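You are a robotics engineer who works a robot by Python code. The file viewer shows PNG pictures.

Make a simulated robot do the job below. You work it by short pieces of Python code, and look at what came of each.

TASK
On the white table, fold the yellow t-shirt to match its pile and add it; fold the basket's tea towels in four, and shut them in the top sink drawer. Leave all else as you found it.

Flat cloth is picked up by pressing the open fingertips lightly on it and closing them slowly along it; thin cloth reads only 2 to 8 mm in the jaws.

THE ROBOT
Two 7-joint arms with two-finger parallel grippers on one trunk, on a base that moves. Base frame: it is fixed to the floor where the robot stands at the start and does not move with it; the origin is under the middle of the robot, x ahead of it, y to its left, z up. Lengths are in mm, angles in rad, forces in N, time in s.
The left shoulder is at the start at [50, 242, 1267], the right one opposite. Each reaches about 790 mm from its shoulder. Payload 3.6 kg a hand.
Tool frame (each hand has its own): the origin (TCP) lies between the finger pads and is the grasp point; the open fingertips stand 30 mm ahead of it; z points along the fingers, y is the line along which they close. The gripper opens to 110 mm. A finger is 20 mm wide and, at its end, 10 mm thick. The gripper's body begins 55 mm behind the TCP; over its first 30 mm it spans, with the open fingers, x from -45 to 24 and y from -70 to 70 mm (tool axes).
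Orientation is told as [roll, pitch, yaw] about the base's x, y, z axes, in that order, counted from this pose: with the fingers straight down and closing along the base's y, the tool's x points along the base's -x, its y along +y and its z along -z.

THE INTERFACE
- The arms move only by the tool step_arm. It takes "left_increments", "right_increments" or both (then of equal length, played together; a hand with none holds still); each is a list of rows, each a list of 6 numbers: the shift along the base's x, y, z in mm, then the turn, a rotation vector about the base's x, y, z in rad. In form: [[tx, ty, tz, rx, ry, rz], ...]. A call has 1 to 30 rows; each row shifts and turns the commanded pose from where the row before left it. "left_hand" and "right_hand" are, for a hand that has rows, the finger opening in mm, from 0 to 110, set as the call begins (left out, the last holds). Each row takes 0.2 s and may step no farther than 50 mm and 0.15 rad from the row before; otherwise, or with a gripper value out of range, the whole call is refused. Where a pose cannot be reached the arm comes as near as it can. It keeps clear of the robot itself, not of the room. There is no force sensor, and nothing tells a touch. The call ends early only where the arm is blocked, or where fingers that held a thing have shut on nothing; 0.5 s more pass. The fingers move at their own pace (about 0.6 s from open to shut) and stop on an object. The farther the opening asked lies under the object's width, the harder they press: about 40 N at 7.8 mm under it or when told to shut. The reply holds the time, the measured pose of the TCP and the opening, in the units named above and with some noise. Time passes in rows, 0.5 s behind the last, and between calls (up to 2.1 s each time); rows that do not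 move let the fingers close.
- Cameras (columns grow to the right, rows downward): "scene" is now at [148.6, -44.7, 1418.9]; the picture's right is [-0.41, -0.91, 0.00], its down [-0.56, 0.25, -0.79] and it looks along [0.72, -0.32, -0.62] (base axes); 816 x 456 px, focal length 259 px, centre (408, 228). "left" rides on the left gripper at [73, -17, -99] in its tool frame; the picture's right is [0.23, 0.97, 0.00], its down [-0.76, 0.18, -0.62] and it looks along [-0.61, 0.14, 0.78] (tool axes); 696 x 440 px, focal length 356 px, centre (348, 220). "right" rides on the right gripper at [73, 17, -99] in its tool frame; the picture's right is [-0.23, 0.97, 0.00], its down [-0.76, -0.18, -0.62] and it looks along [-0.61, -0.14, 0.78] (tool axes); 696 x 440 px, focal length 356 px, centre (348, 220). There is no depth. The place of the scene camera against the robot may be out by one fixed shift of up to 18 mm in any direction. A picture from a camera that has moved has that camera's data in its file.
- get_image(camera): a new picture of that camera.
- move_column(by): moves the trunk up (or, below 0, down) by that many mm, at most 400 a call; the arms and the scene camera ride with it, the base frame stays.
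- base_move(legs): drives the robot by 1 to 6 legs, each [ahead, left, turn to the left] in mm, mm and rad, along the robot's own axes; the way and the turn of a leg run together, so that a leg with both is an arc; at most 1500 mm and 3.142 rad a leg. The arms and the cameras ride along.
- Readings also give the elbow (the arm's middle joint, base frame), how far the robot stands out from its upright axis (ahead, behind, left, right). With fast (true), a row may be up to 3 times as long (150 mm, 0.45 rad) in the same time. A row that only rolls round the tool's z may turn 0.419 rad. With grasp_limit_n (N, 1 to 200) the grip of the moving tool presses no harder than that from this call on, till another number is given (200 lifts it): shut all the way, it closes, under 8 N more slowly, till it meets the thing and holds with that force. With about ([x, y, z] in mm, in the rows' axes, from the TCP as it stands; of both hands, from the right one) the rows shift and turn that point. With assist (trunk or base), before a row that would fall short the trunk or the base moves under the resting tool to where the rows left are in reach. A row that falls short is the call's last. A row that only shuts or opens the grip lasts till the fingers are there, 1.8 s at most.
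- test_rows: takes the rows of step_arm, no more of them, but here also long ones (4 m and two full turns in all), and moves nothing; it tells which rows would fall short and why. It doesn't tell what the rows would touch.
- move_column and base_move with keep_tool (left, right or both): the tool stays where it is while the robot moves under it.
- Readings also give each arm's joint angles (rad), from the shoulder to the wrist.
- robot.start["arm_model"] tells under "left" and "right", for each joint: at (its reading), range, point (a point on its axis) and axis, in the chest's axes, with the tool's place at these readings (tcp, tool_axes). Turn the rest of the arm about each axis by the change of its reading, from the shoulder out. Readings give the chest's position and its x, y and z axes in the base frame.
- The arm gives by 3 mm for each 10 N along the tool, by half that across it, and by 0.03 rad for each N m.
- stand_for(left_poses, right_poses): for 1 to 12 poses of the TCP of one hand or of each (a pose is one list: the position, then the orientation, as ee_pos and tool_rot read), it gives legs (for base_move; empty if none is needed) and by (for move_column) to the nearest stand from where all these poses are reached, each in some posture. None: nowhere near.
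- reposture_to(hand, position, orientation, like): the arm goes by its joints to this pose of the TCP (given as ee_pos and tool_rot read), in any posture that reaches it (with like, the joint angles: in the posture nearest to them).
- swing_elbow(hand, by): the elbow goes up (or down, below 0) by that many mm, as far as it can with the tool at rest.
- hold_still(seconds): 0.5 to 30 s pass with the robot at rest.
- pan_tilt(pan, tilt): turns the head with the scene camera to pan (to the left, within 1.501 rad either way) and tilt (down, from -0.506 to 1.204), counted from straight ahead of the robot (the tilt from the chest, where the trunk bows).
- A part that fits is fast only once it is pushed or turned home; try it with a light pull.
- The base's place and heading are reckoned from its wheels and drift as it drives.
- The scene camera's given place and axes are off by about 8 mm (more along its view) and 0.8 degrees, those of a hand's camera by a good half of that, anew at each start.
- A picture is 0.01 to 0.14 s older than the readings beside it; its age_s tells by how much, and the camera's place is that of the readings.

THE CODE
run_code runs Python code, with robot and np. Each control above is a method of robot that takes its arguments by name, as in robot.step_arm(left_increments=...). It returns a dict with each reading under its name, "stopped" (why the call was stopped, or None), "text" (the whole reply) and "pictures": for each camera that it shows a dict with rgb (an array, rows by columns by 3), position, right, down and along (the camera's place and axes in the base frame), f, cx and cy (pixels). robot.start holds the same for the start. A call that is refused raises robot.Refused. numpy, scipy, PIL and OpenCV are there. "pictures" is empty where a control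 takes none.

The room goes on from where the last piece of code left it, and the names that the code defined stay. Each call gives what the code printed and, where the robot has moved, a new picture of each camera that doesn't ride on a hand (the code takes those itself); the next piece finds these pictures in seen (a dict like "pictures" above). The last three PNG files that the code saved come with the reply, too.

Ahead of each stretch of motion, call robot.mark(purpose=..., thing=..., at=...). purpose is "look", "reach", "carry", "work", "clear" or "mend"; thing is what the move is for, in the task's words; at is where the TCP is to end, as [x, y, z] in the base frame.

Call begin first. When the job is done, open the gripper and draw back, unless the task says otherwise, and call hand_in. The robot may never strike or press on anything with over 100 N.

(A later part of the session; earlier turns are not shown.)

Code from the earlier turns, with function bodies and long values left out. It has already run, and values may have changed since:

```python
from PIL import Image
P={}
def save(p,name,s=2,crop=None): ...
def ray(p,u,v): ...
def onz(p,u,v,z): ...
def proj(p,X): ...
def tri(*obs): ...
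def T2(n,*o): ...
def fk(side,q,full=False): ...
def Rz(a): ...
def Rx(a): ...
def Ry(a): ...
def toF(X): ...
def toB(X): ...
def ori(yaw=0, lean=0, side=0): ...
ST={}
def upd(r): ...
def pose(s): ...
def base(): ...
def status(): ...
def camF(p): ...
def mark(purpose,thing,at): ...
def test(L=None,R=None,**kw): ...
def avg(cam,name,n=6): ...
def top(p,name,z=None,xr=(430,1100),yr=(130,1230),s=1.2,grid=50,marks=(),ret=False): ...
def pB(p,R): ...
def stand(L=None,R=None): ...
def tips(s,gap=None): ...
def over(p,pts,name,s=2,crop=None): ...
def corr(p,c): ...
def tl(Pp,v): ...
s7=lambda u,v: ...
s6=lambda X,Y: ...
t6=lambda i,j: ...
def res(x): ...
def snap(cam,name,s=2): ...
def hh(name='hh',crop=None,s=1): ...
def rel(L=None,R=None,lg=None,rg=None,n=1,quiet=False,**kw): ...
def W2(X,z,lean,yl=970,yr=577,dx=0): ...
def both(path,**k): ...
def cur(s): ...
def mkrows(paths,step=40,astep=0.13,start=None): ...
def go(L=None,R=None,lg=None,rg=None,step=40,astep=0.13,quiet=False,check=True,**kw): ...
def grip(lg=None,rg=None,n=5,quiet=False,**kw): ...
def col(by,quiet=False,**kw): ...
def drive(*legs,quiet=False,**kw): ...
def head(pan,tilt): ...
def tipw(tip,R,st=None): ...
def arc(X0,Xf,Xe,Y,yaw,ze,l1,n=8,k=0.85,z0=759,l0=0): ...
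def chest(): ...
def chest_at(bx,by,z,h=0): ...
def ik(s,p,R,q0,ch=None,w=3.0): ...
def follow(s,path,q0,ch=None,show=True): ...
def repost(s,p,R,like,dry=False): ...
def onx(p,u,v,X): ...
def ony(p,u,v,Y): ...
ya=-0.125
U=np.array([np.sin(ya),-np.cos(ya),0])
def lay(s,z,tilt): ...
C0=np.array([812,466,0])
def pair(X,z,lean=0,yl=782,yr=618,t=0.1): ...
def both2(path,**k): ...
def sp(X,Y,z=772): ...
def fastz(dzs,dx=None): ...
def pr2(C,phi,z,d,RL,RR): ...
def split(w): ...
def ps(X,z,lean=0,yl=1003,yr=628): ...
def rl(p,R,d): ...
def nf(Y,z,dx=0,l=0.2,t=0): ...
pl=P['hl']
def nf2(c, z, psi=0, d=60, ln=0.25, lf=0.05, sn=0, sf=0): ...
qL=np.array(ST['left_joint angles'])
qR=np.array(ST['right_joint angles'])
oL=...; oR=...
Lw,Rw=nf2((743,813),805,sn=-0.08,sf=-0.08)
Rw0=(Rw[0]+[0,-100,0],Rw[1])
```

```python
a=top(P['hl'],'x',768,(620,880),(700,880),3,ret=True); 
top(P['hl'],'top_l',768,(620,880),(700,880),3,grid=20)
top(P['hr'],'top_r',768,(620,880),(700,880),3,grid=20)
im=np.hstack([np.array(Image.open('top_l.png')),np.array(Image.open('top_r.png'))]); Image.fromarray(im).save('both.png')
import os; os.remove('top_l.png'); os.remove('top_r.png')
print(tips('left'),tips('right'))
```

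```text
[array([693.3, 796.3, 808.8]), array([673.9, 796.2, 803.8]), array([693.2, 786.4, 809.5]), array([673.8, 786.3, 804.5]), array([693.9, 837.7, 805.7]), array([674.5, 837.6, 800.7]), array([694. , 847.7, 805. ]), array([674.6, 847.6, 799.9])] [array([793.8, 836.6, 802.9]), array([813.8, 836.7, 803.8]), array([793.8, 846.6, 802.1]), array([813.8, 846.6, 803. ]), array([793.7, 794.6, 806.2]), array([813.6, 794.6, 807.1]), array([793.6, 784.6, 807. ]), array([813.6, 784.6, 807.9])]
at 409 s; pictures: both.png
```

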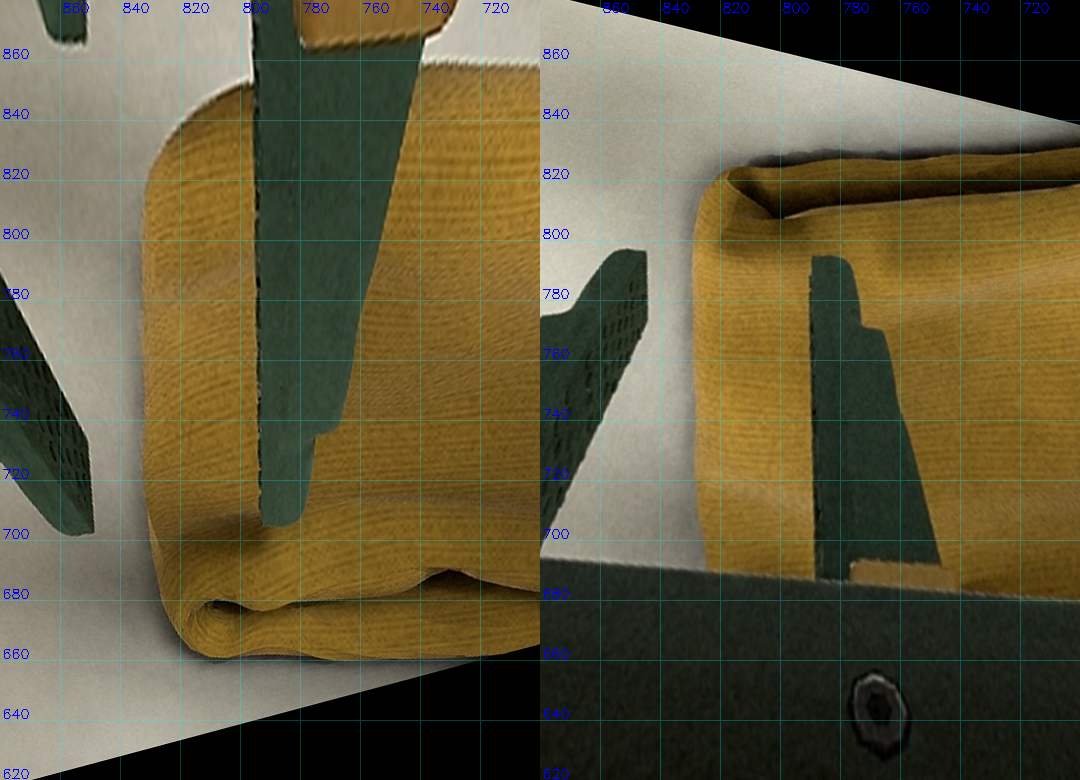

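```python
Lw=nf2((743,812),758.5,sn=-0.08,sf=-0.08)[0]; Rw=nf2((743,811),757.5,sn=-0.08,sf=-0.08)[1]
go(L=[(Lw[0]+[0,0,14],Lw[1]),Lw+(8,)],R=[(Rw[0]+[0,0,14],Rw[1]),Rw+(8,)])
grip(0,0,n=4,grasp_limit_n=35)
hh(s=1.3)
```

```text
left [674.9 813.7 791.2] rpy [-0.08, -0.25, 0.0] gap 41.5 elb [ 591.7 1114.7 1008. ] q [1.42, 0.44, -1.64, 1.95, 1.44, -1.68, 2.07]
right [801.2 812.4 793.2] rpy [0.09, 0.06, -3.14] gap 42.3 elb [ 603.9  614.  1033. ] q [1.51, -0.2, -1.56, 0.74, 1.78, -1.75, -1.63]
base [218.667, 770.638, -0.001] chest [ 295.5  766.9 1118.7] bow 0.216 t 410.3 stopped None
left [674.5 812.6 792.5] rpy [-0.09, -0.26, 0.0] gap 5.4 elb [ 591.7 1114.7 1008. ] q [1.42, 0.44, -1.63, 1.96, 1.44, -1.68, 2.08]
right [801.1 811.8 794.4] rpy [0.08, 0.05, -3.14] gap 6.5 elb [ 605.4  611.3 1033.1] q [1.51, -0.19, -1.56, 0.76, 1.79, -1.75, -1.63]
base [218.667, 770.638, -0.001] chest [ 295.5  766.7 1118.3] bow 0.216 t 413.0 stopped None
at 413 s; pictures: scene, hh.png
```

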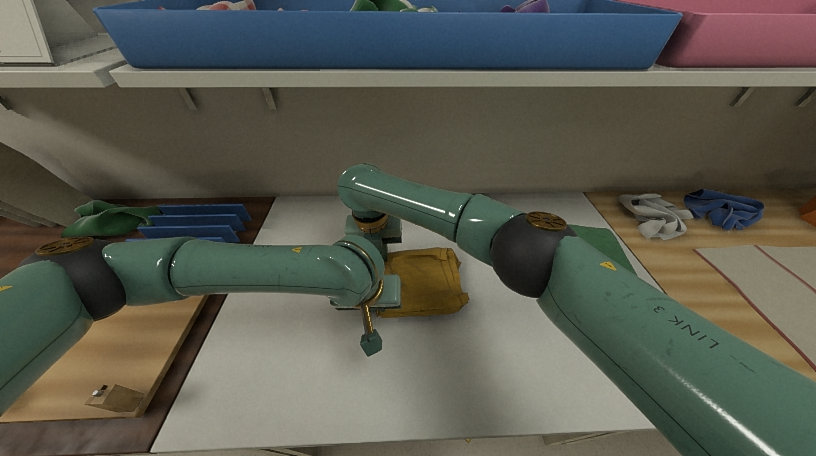

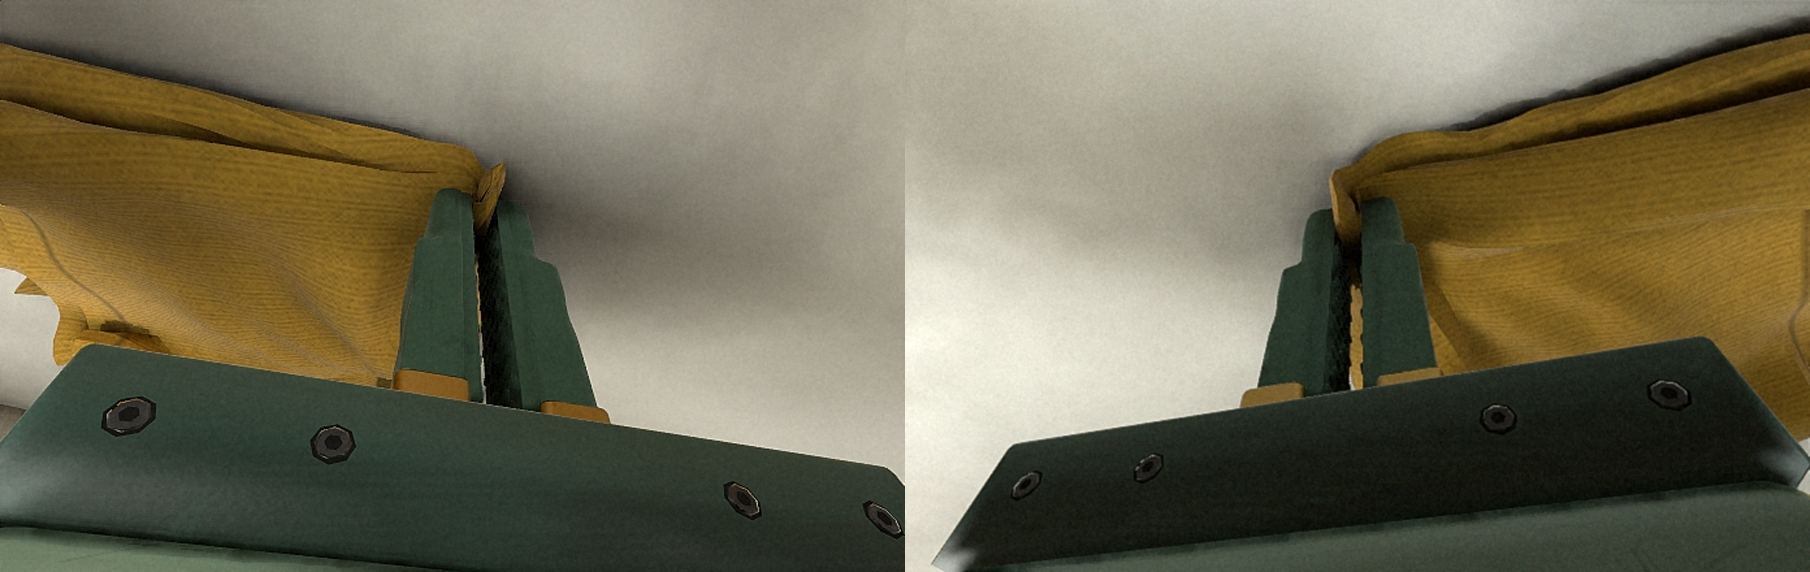

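```python
mark('carry','yellow t-shirt to its pile',[788,262,830])
ws=[nf2((743,810),772,sn=-0.04,sf=0.0,lf=0.07),nf2((742,795),815,lf=0.1,sf=0.3,sn=0.05),nf2((742,765),880,lf=0.15,sf=0.8,sn=0.2),nf2((742,740),945,lf=0.2,sf=1.15,sn=0.3),nf2((742,725),1005,lf=0.2,sf=1.4,sn=0.4,ln=0.3)]
go(**split(ws),step=25)
hh(s=1.3)
p=snap('scene','sc',2)
```

```text
left [ 673.4  712.9 1031.2] rpy [0.4, -0.3, 0.0] gap 5.3 elb [ 593.9  925.9 1234.9] q [2.22, -0.17, -1.73, 1.47, 2.56, -2.27, 2.44]
right [ 800.7  695.5 1011.2] rpy [-1.4, 0.2, 3.14] gap 6.1 elb [547.4 375.3 966.1] q [1.15, 0.56, -0.74, 1.48, 2.47, -1.25, -2.5]
base [218.667, 770.638, -0.001] chest [ 297.5  766.8 1117.6] bow 0.218 t 416.9 stopped None
at 417 s; pictures: scene, hh.png, sc.png
```

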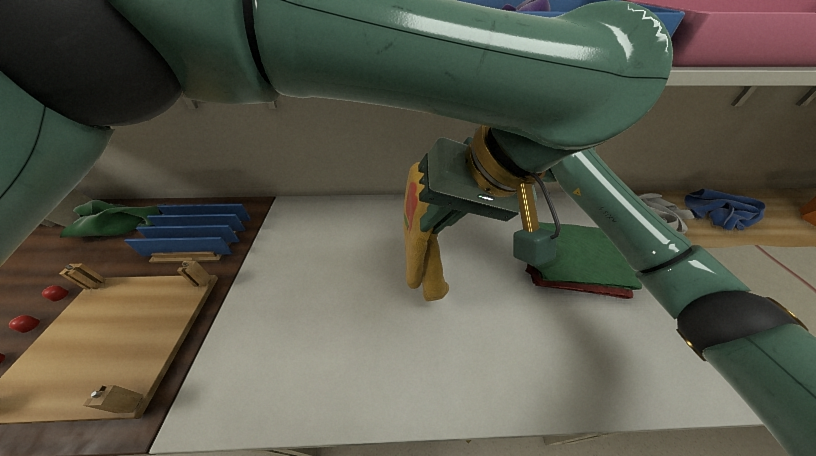

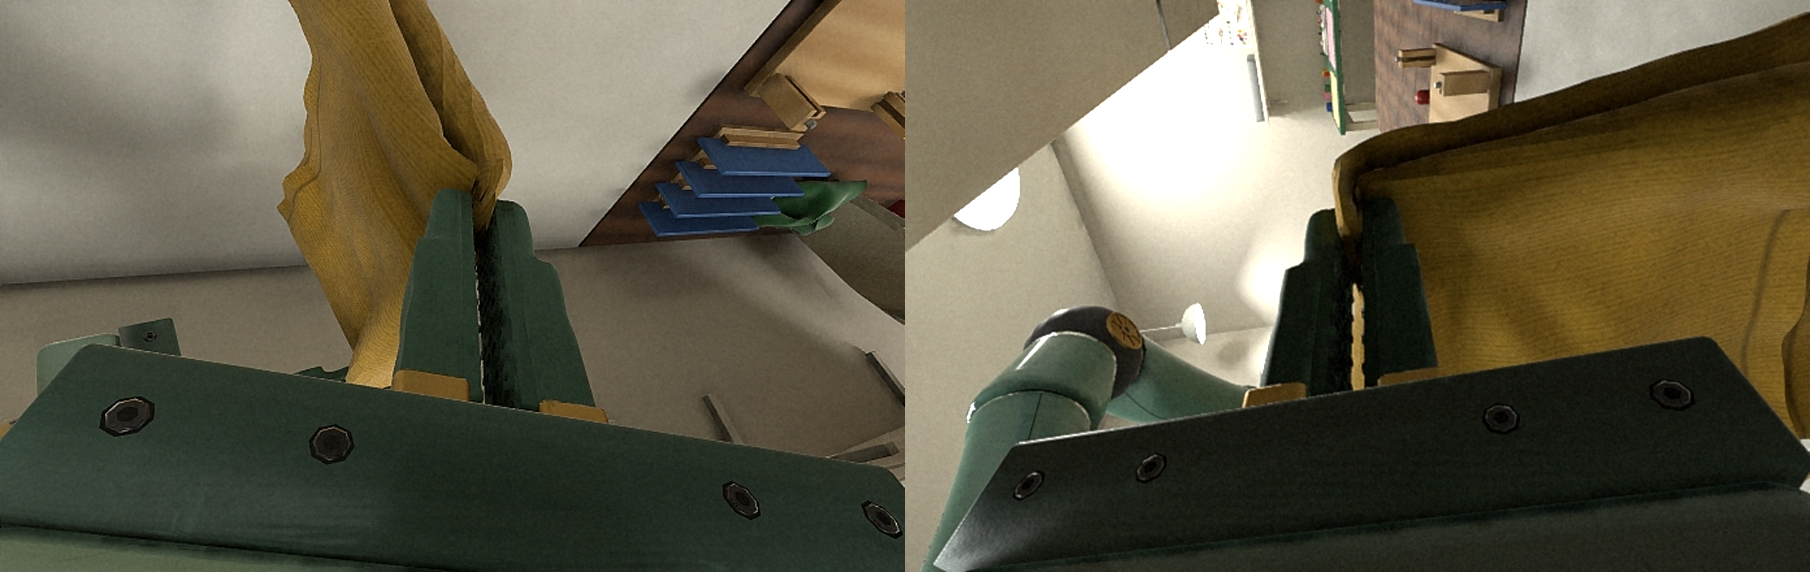

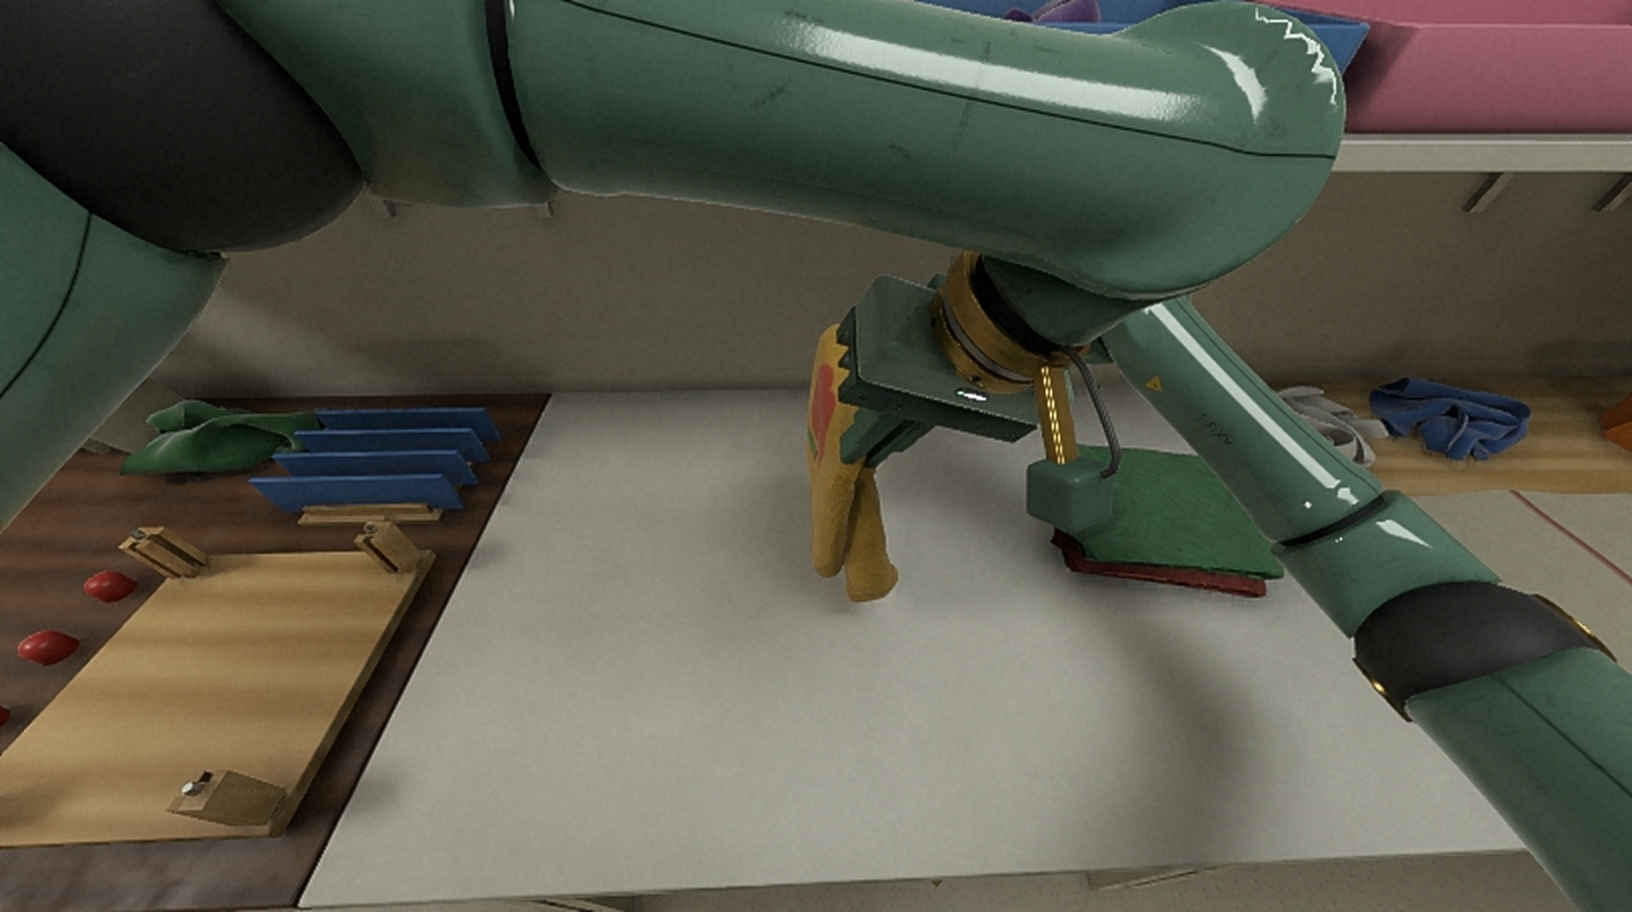

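```python
p=P['sc']
for X in (650,665,680): print(X,onx(p,870/2,600/2,X).round(),onx(p,828/2,576/2,X).round())
pl=P['hl']; pr=P['hr']
for Y in (705,715,725): print(Y,[ony(pl,u/1.3,v/1.3,Y).round() for u,v in[(280,207),(305,165),(308,70),(292,0)]],[ony(pr,(u-905)/1.3,v/1.3,Y).round() for u,v in[(1808,12),(1808,210),(1785,350)]])
drive([0,-200,0],quiet=True)
drive([0,-265,0],keep_tool='both')
p=snap('scene','sc',2)
hh(s=1.3)
```

```text
650 [650. 704. 847.] [650. 741. 887.]
665 [665. 700. 819.] [665. 740. 862.]
680 [680. 696. 791.] [680. 739. 837.]
705 [array([940., 705., 773.]), array([802., 705., 859.]), array([749., 705., 840.]), array([749., 705., 771.])] [array([858., 705., 897.]), array([801., 705., 861.]), array([732., 705., 830.])]
715 [array([1015.,  715.,  709.]), array([847., 715., 812.]), array([783., 715., 789.]), array([783., 715., 706.])] [array([857., 715., 885.]), array([794., 715., 847.]), array([718., 715., 812.])]
725 [array([1089.,  725.,  645.]), array([893., 725., 766.]), array([818., 725., 739.]), array([817., 725., 641.])] [array([855., 725., 873.]), array([787., 725., 832.]), array([705., 725., 795.])]
left [ 673.4  517.9 1031.3] rpy [0.39, -0.3, 0.0] gap 5.3 elb [ 552.4  726.  1216. ] q [2.21, 0.7, -1.74, 2.17, 2.4, -2.32, 2.31]
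right [ 800.7  500.9 1011.3] rpy [-1.39, 0.19, 3.14] gap 6.1 elb [596.7 108.1 987.9] q [1.31, -0.07, -0.94, 1.08, 2.07, -0.91, -2.51]
base [219.278, 307.376, 0.0] chest [ 296.3  305.7 1119.8] bow 0.216 t 425.4 stopped None
at 426 s; pictures: scene, sc.png, hh.png
```

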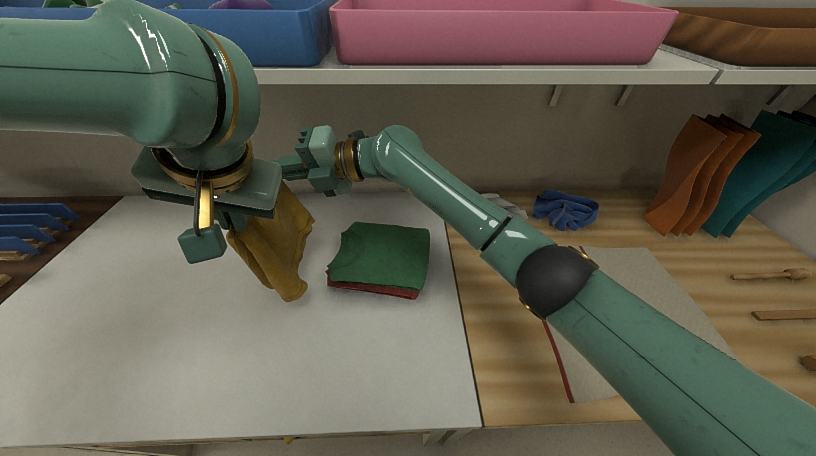

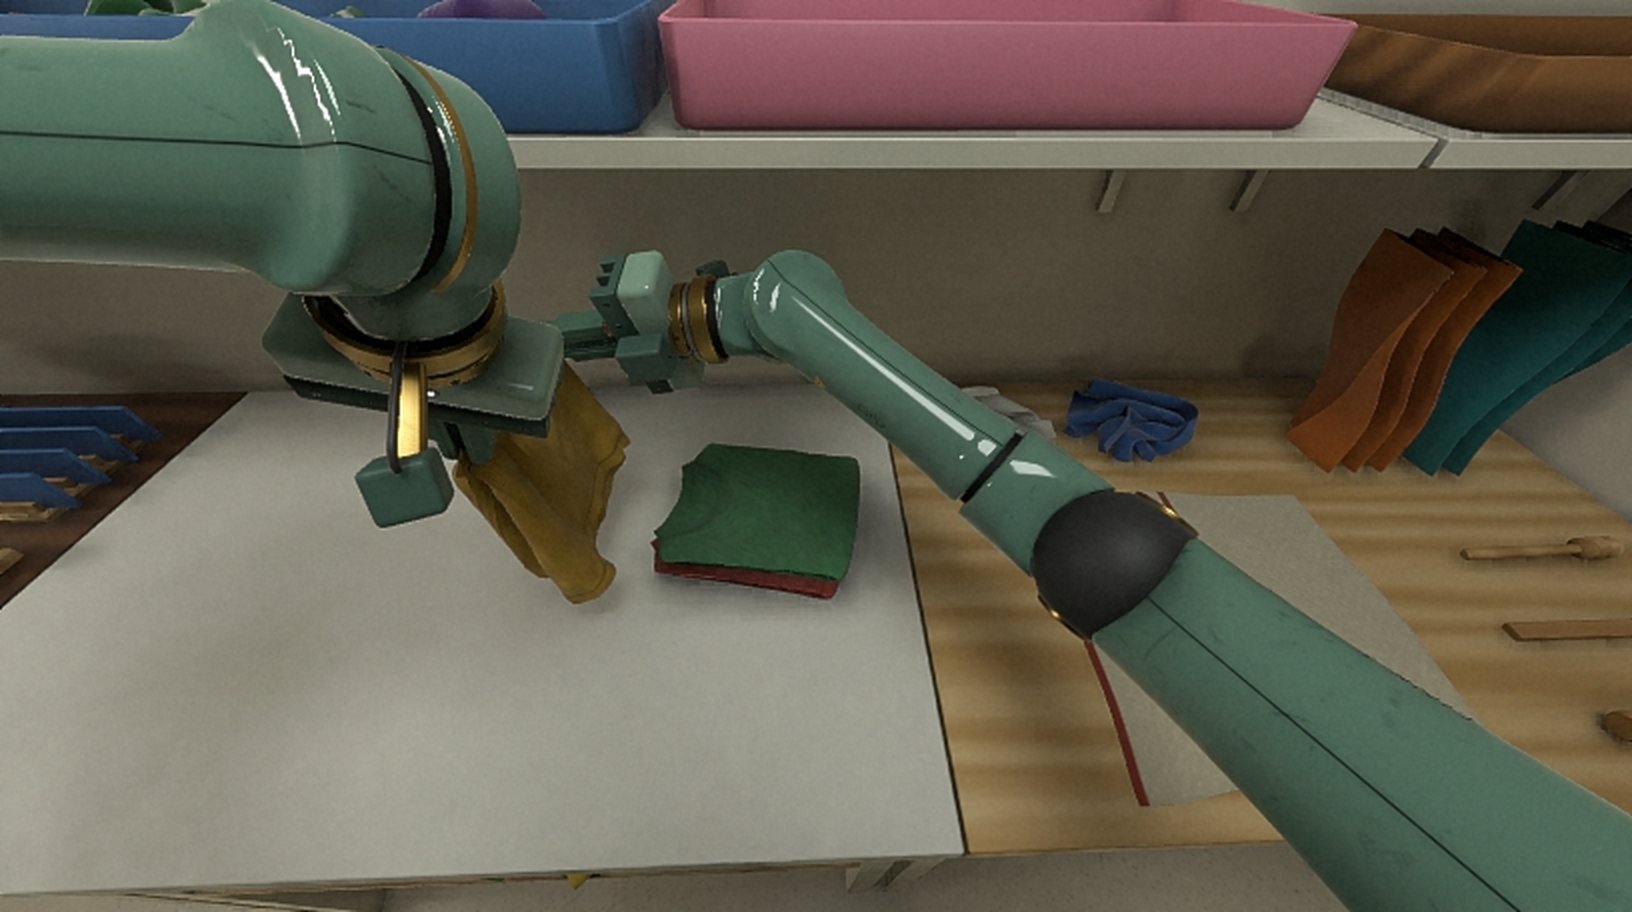

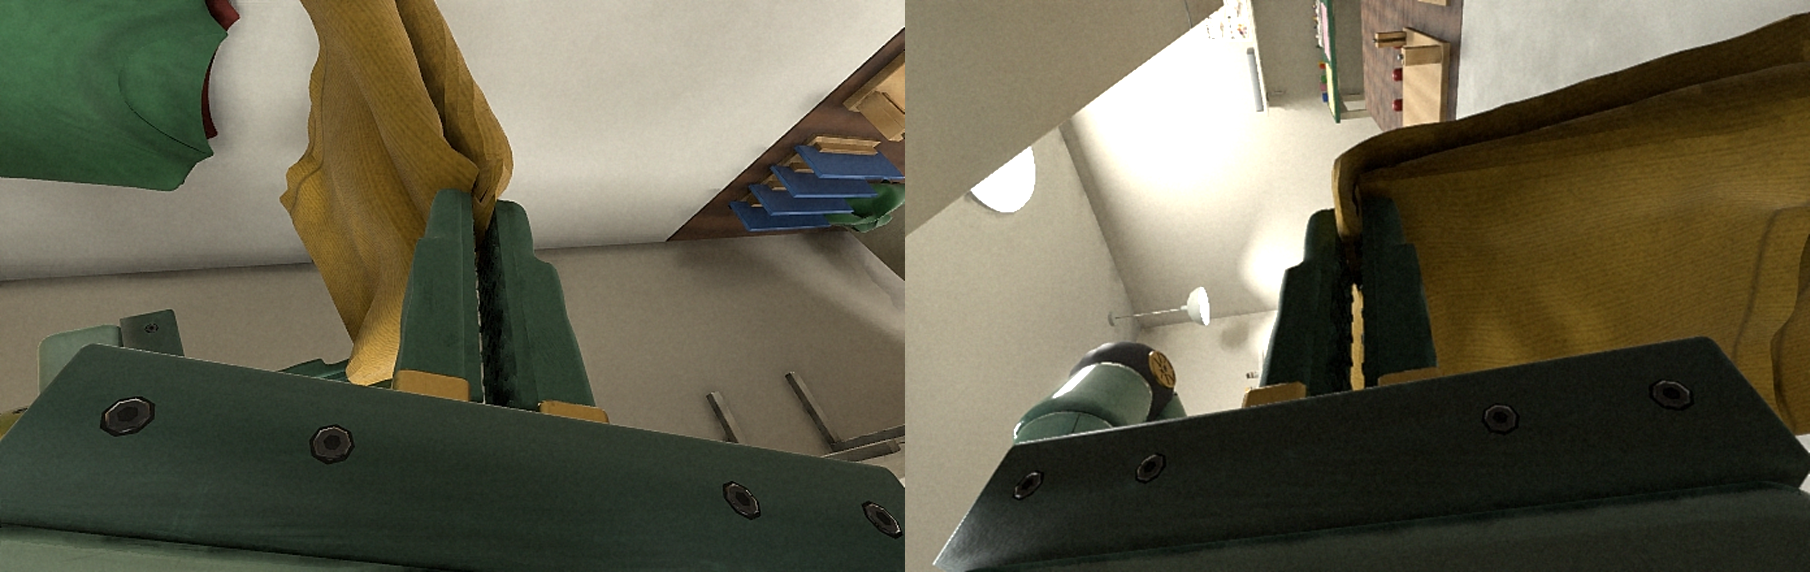

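```python
p=avg('scene','sc',4)
top(p,'top_p',787,(640,940),(180,600),3,grid=20,marks=[(762,475),(862,460),(703,264),(873,237),(812,466)])
pl=P['hl']
print('collar tips via left cam',[onz(pl,u/1.3,v/1.3,787).round() for u,v in[(227,35),(213,153),(178,190)]])
print('scene',[onz(p,u/2,v/2,787).round() for u,v in[(655,537),(683,466),(710,444),(859,458),(843,580),(662,560)]])
# lower edge of the hanging packet
for Y in (495,505,515,525): print(Y,[ony(p,u/2,v/2,Y).round() for u,v in[(578,602),(612,585),(630,443),(540,577)]])
```

```text
collar tips via left cam [array([768., 470., 787.]), array([864., 456., 787.]), array([905., 429., 787.])]
scene [array([759., 465., 787.]), array([865., 452., 787.]), array([904., 423., 787.]), array([878., 233., 787.]), array([705., 261., 787.]), array([730., 451., 787.])]
495 [array([649., 495., 849.]), array([699., 495., 790.]), array([841., 495., 851.]), array([632., 495., 919.])]
505 [array([660., 505., 828.]), array([713., 505., 766.]), array([861., 505., 831.]), array([642., 505., 902.])]
515 [array([671., 515., 807.]), array([726., 515., 743.]), array([882., 515., 811.]), array([652., 515., 885.])]
525 [array([682., 525., 787.]), array([740., 525., 719.]), array([903., 525., 790.]), array([662., 525., 868.])]
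at 426 s; pictures: top_p.png
```

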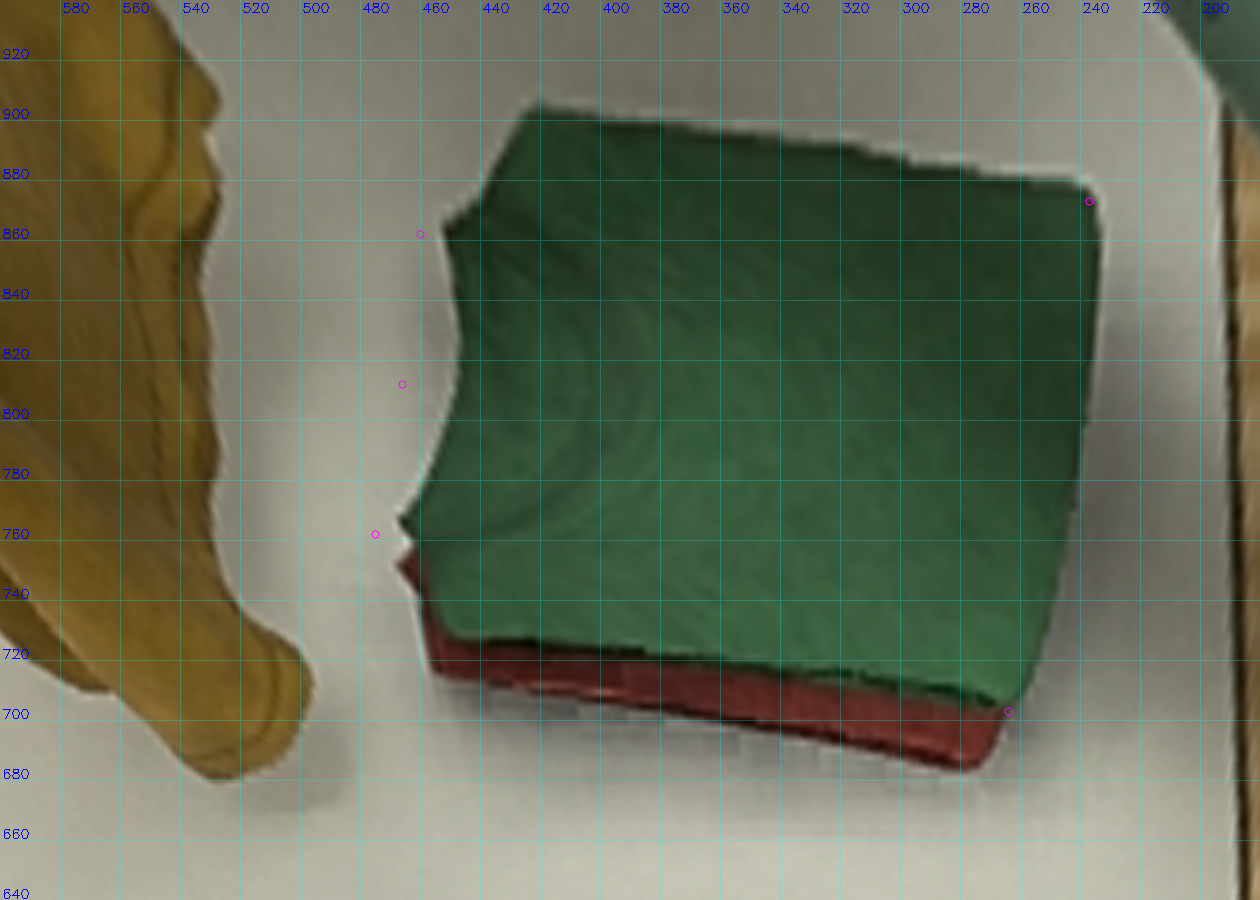

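```python
C0=np.array([812.,461,0])
def lw(s,z,sn,sf,ln=0.3,lf=0.2): return nf2((C0+U*s)[:2],z,ya,ln=ln,lf=lf,sn=sn,sf=sf)
ws=[lw(-45,1000,0.4,1.4),lw(-17,982,0.4,1.38),lw(15,972,0.4,1.35),lw(50,950,0.42,1.3),lw(100,905,0.45,1.15),lw(150,853,0.5,0.95),lw(182,822,0.55,0.8),lw(195,808,0.6,0.75)]
print(test(**split(ws)))
go(**split(ws),step=22)
p=snap('scene','sc',2)
hh(s=1.3)
```

```text
every row is in reach
left [718.6 258.5 834.3] rpy [0.62, -0.3, -0.13] gap 5.4 elb [ 600.5  425.8 1070.9] q [1.66, -0.31, -1.9, 1.13, 2.02, -2.28, 2.27]
right [840.1 240.6 832.1] rpy [-0.76, 0.2, 3.02] gap 6.1 elb [565.6 -60.1 975.9] q [1.23, 0.49, -1.14, 1.34, 1.8, -1.08, -2.22]
base [219.356, 307.585, 0.002] chest [ 295.3  306.2 1120. ] bow 0.215 t 431.1 stopped None
at 431 s; pictures: scene, sc.png, hh.png
```

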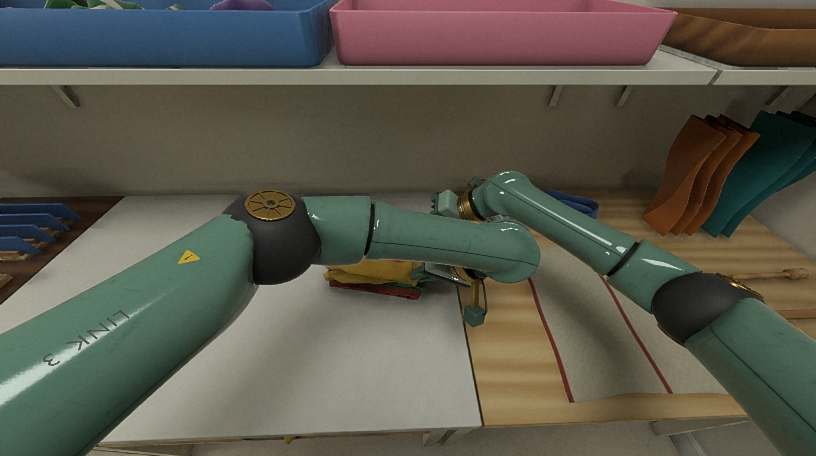

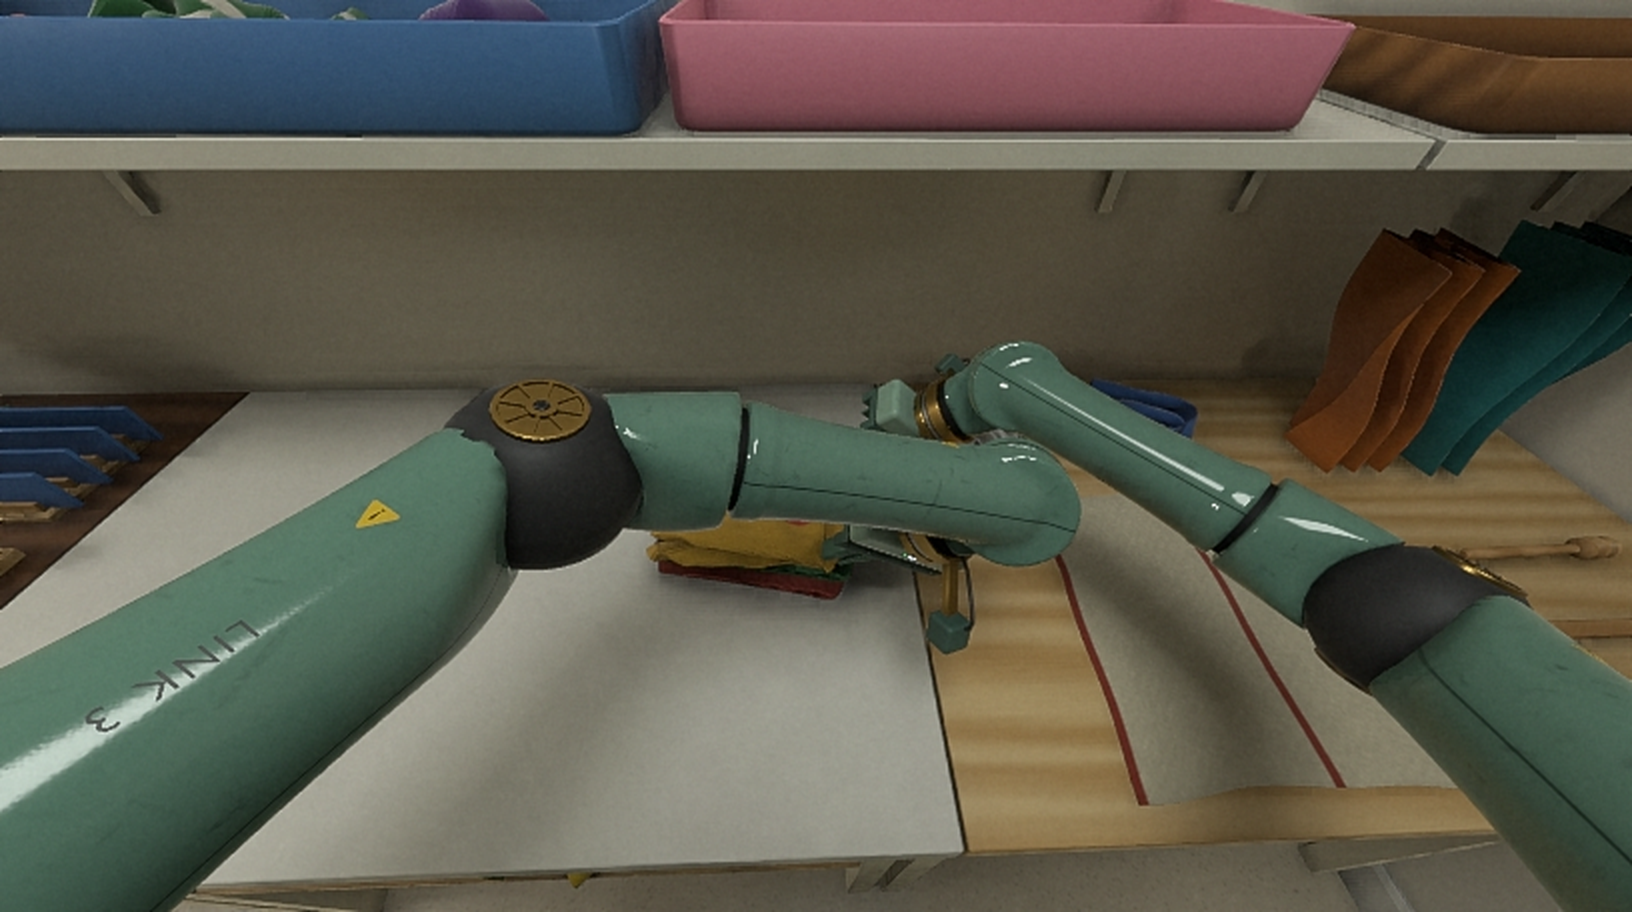

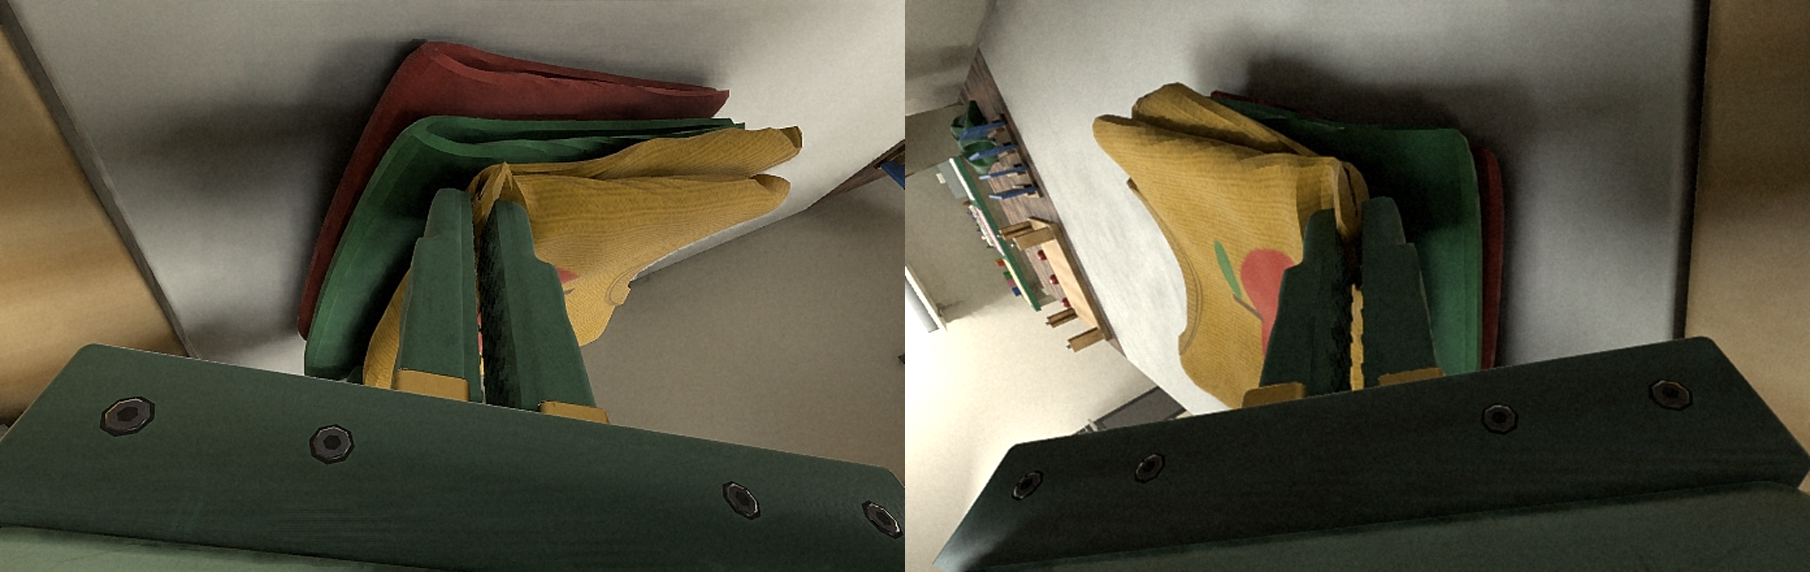

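```python
pl=P['hl'];pr=P['hr'];p=avg('scene','sc',4)
def T(a,b): return tri((pl,a[0]/1.3,a[1]/1.3),(pr,(b[0]-905)/1.3,b[1]/1.3))
print('collar tip near',T((628,290),(1180,352)))
print('collar tip far',T((598,338),(1130,181)))
print('green near fold corner',onz(pl,425/1.3,120/1.3,783).round(),'green far fold corner',onz(pr,(1458-905)/1.3,130/1.3,783).round())
print('yellow near shoulder',onz(pl,790/1.3,185/1.3,806).round(),onz(pl,800/1.3,135/1.3,792).round(),'green',onz(pl,740/1.3,122/1.3,783).round())
print('yellow far shoulder',onz(pr,(1095-905)/1.3,120/1.3,806).round(),onz(pr,(1175-905)/1.3,85/1.3,792).round(),'green',onz(pr,(1213-905)/1.3,97/1.3,783).round())
save(p,'sc',6,(300,230,460,320))
print(tips('left'))
```

```text
collar tip near (array([781.8, 370.9, 840.6]), [array([6.7, 6.1]), array([ 7.8, -3.5])])
collar tip far (array([862.9, 407. , 832.9]), [array([-5.2, -4.4]), array([-8.5,  3.2])])
green near fold corner [712. 268. 783.] green far fold corner [871. 238. 783.]
yellow near shoulder [802. 596. 806.] [758. 554. 792.] green [744. 475. 783.]
yellow far shoulder [895. 497. 806.] [903. 398. 792.] green [894. 380. 783.]
[array([737.8, 271.2, 812.4]), array([718.9, 273.7, 806.5]), array([738.4, 262.9, 806.9]), array([719.5, 265.4, 800.9]), array([737.4, 275.7, 815.4]), array([718.5, 278.2, 809.4]), array([736.8, 284. , 820.9]), array([717.9, 286.5, 814.9])]
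at 431 s; pictures: sc.png
```

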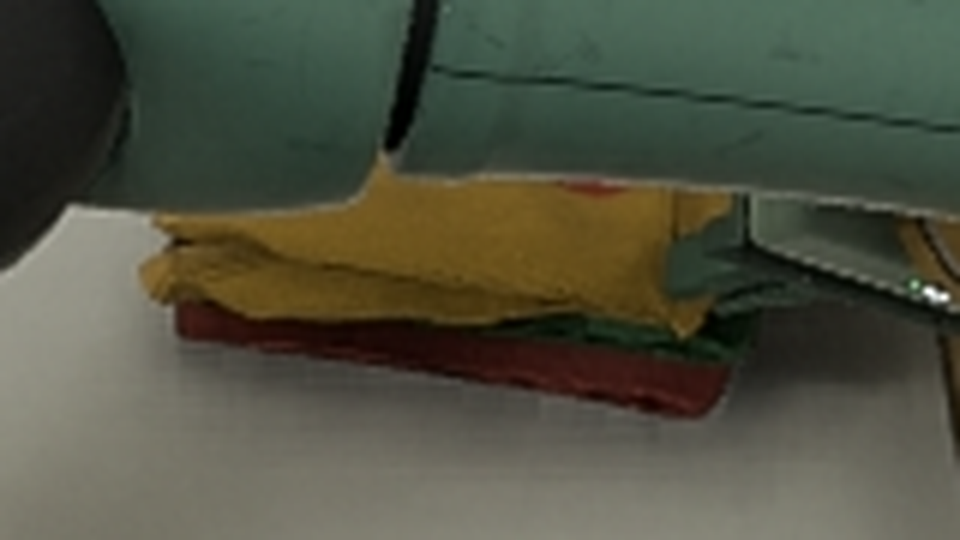

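```python
go(**split([lw(203,804,0.65,0.8)]),step=8,quiet=True)
mark('clear','yellow t-shirt',[760,190,900])
grip(26,26,n=3,quiet=True,grasp_limit_n=200)
Lc=cur('left');Rc_=cur('right')
go(L=[(Lc[0]-Lc[1][:,2]*35,Lc[1],18),(Lc[0]-Lc[1][:,2]*50+[0,0,45],Lc[1])],R=[(Rc_[0]-Rc_[1][:,2]*35,Rc_[1],18),(Rc_[0]-Rc_[1][:,2]*50+[0,0,45],Rc_[1])])
hh(s=1.3)
```

```text
left [702.6 221.5 909.8] rpy [0.65, -0.3, -0.13] gap 26.4 elb [ 587.4  396.  1083.1] q [1.68, -0.41, -1.66, 1.06, 2.38, -2.86, 2.66]
right [828.6 196.  902.8] rpy [-0.8, 0.2, 3.01] gap 26.4 elb [ 552.7 -106.7 1004.1] q [1.3, 0.66, -1.08, 1.51, 1.94, -1.18, -2.14]
base [219.268, 307.475, 0.0] chest [ 296.3  305.4 1119.5] bow 0.217 t 435.6 stopped None
at 436 s; pictures: scene, hh.png
```

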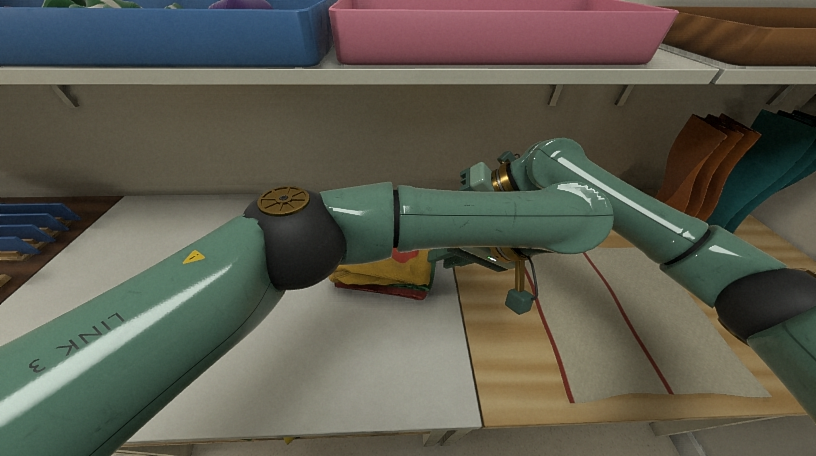

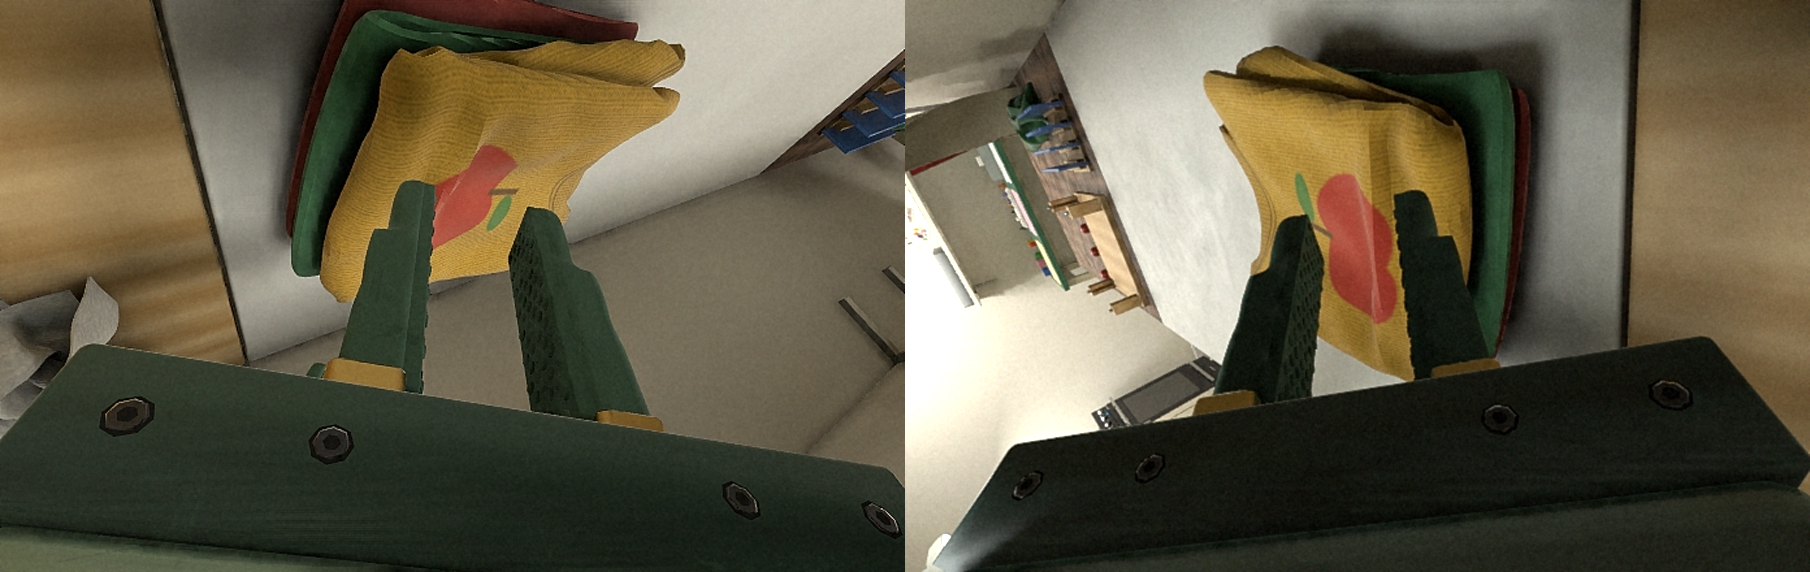

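```python
mark('clear','yellow t-shirt',[620,500,930])
L=[tipw([690,340,890],ori(0,0.3,0.3)),tipw([650,450,900],ori(-0.3,0.3,0.0)),tipw([630,530,900],ori(-0.6,0.3,-0.1))]
R=[tipw([790,180,880],ori(2.5,0.2,0.7)),tipw([700,130,890],ori(1.5,0.25,0.4)),tipw([630,90,900],ori(0.6,0.3,0.1))]
print(test(L,R))
go(L,R,lg=50,rg=50,step=45,astep=0.145)
p=avg('scene','sc',4)
top(p,'top_p',800,(640,940),(180,600),3,grid=20)
save(p,'sc',6,(300,190,460,320))
```

```text
every row is in reach
left [621.5 531.4 928.8] rpy [0.09, -0.3, -0.63] gap 50.3 elb [ 464.5  815.1 1049.9] q [1.28, 1.11, -1.04, 2.49, 1.87, -1.96, 1.3]
right [621.2  85.9 928.2] rpy [-0.09, -0.31, 0.63] gap 50.3 elb [ 471.2 -207.2 1107.8] q [1.73, 1.14, -1.54, 2.48, 1.78, -1.69, 1.26]
base [219.268, 307.475, 0.0] chest [ 296.   305.5 1119.8] bow 0.216 t 439.9 stopped None
at 440 s; pictures: scene, top_p.png, sc.png
```

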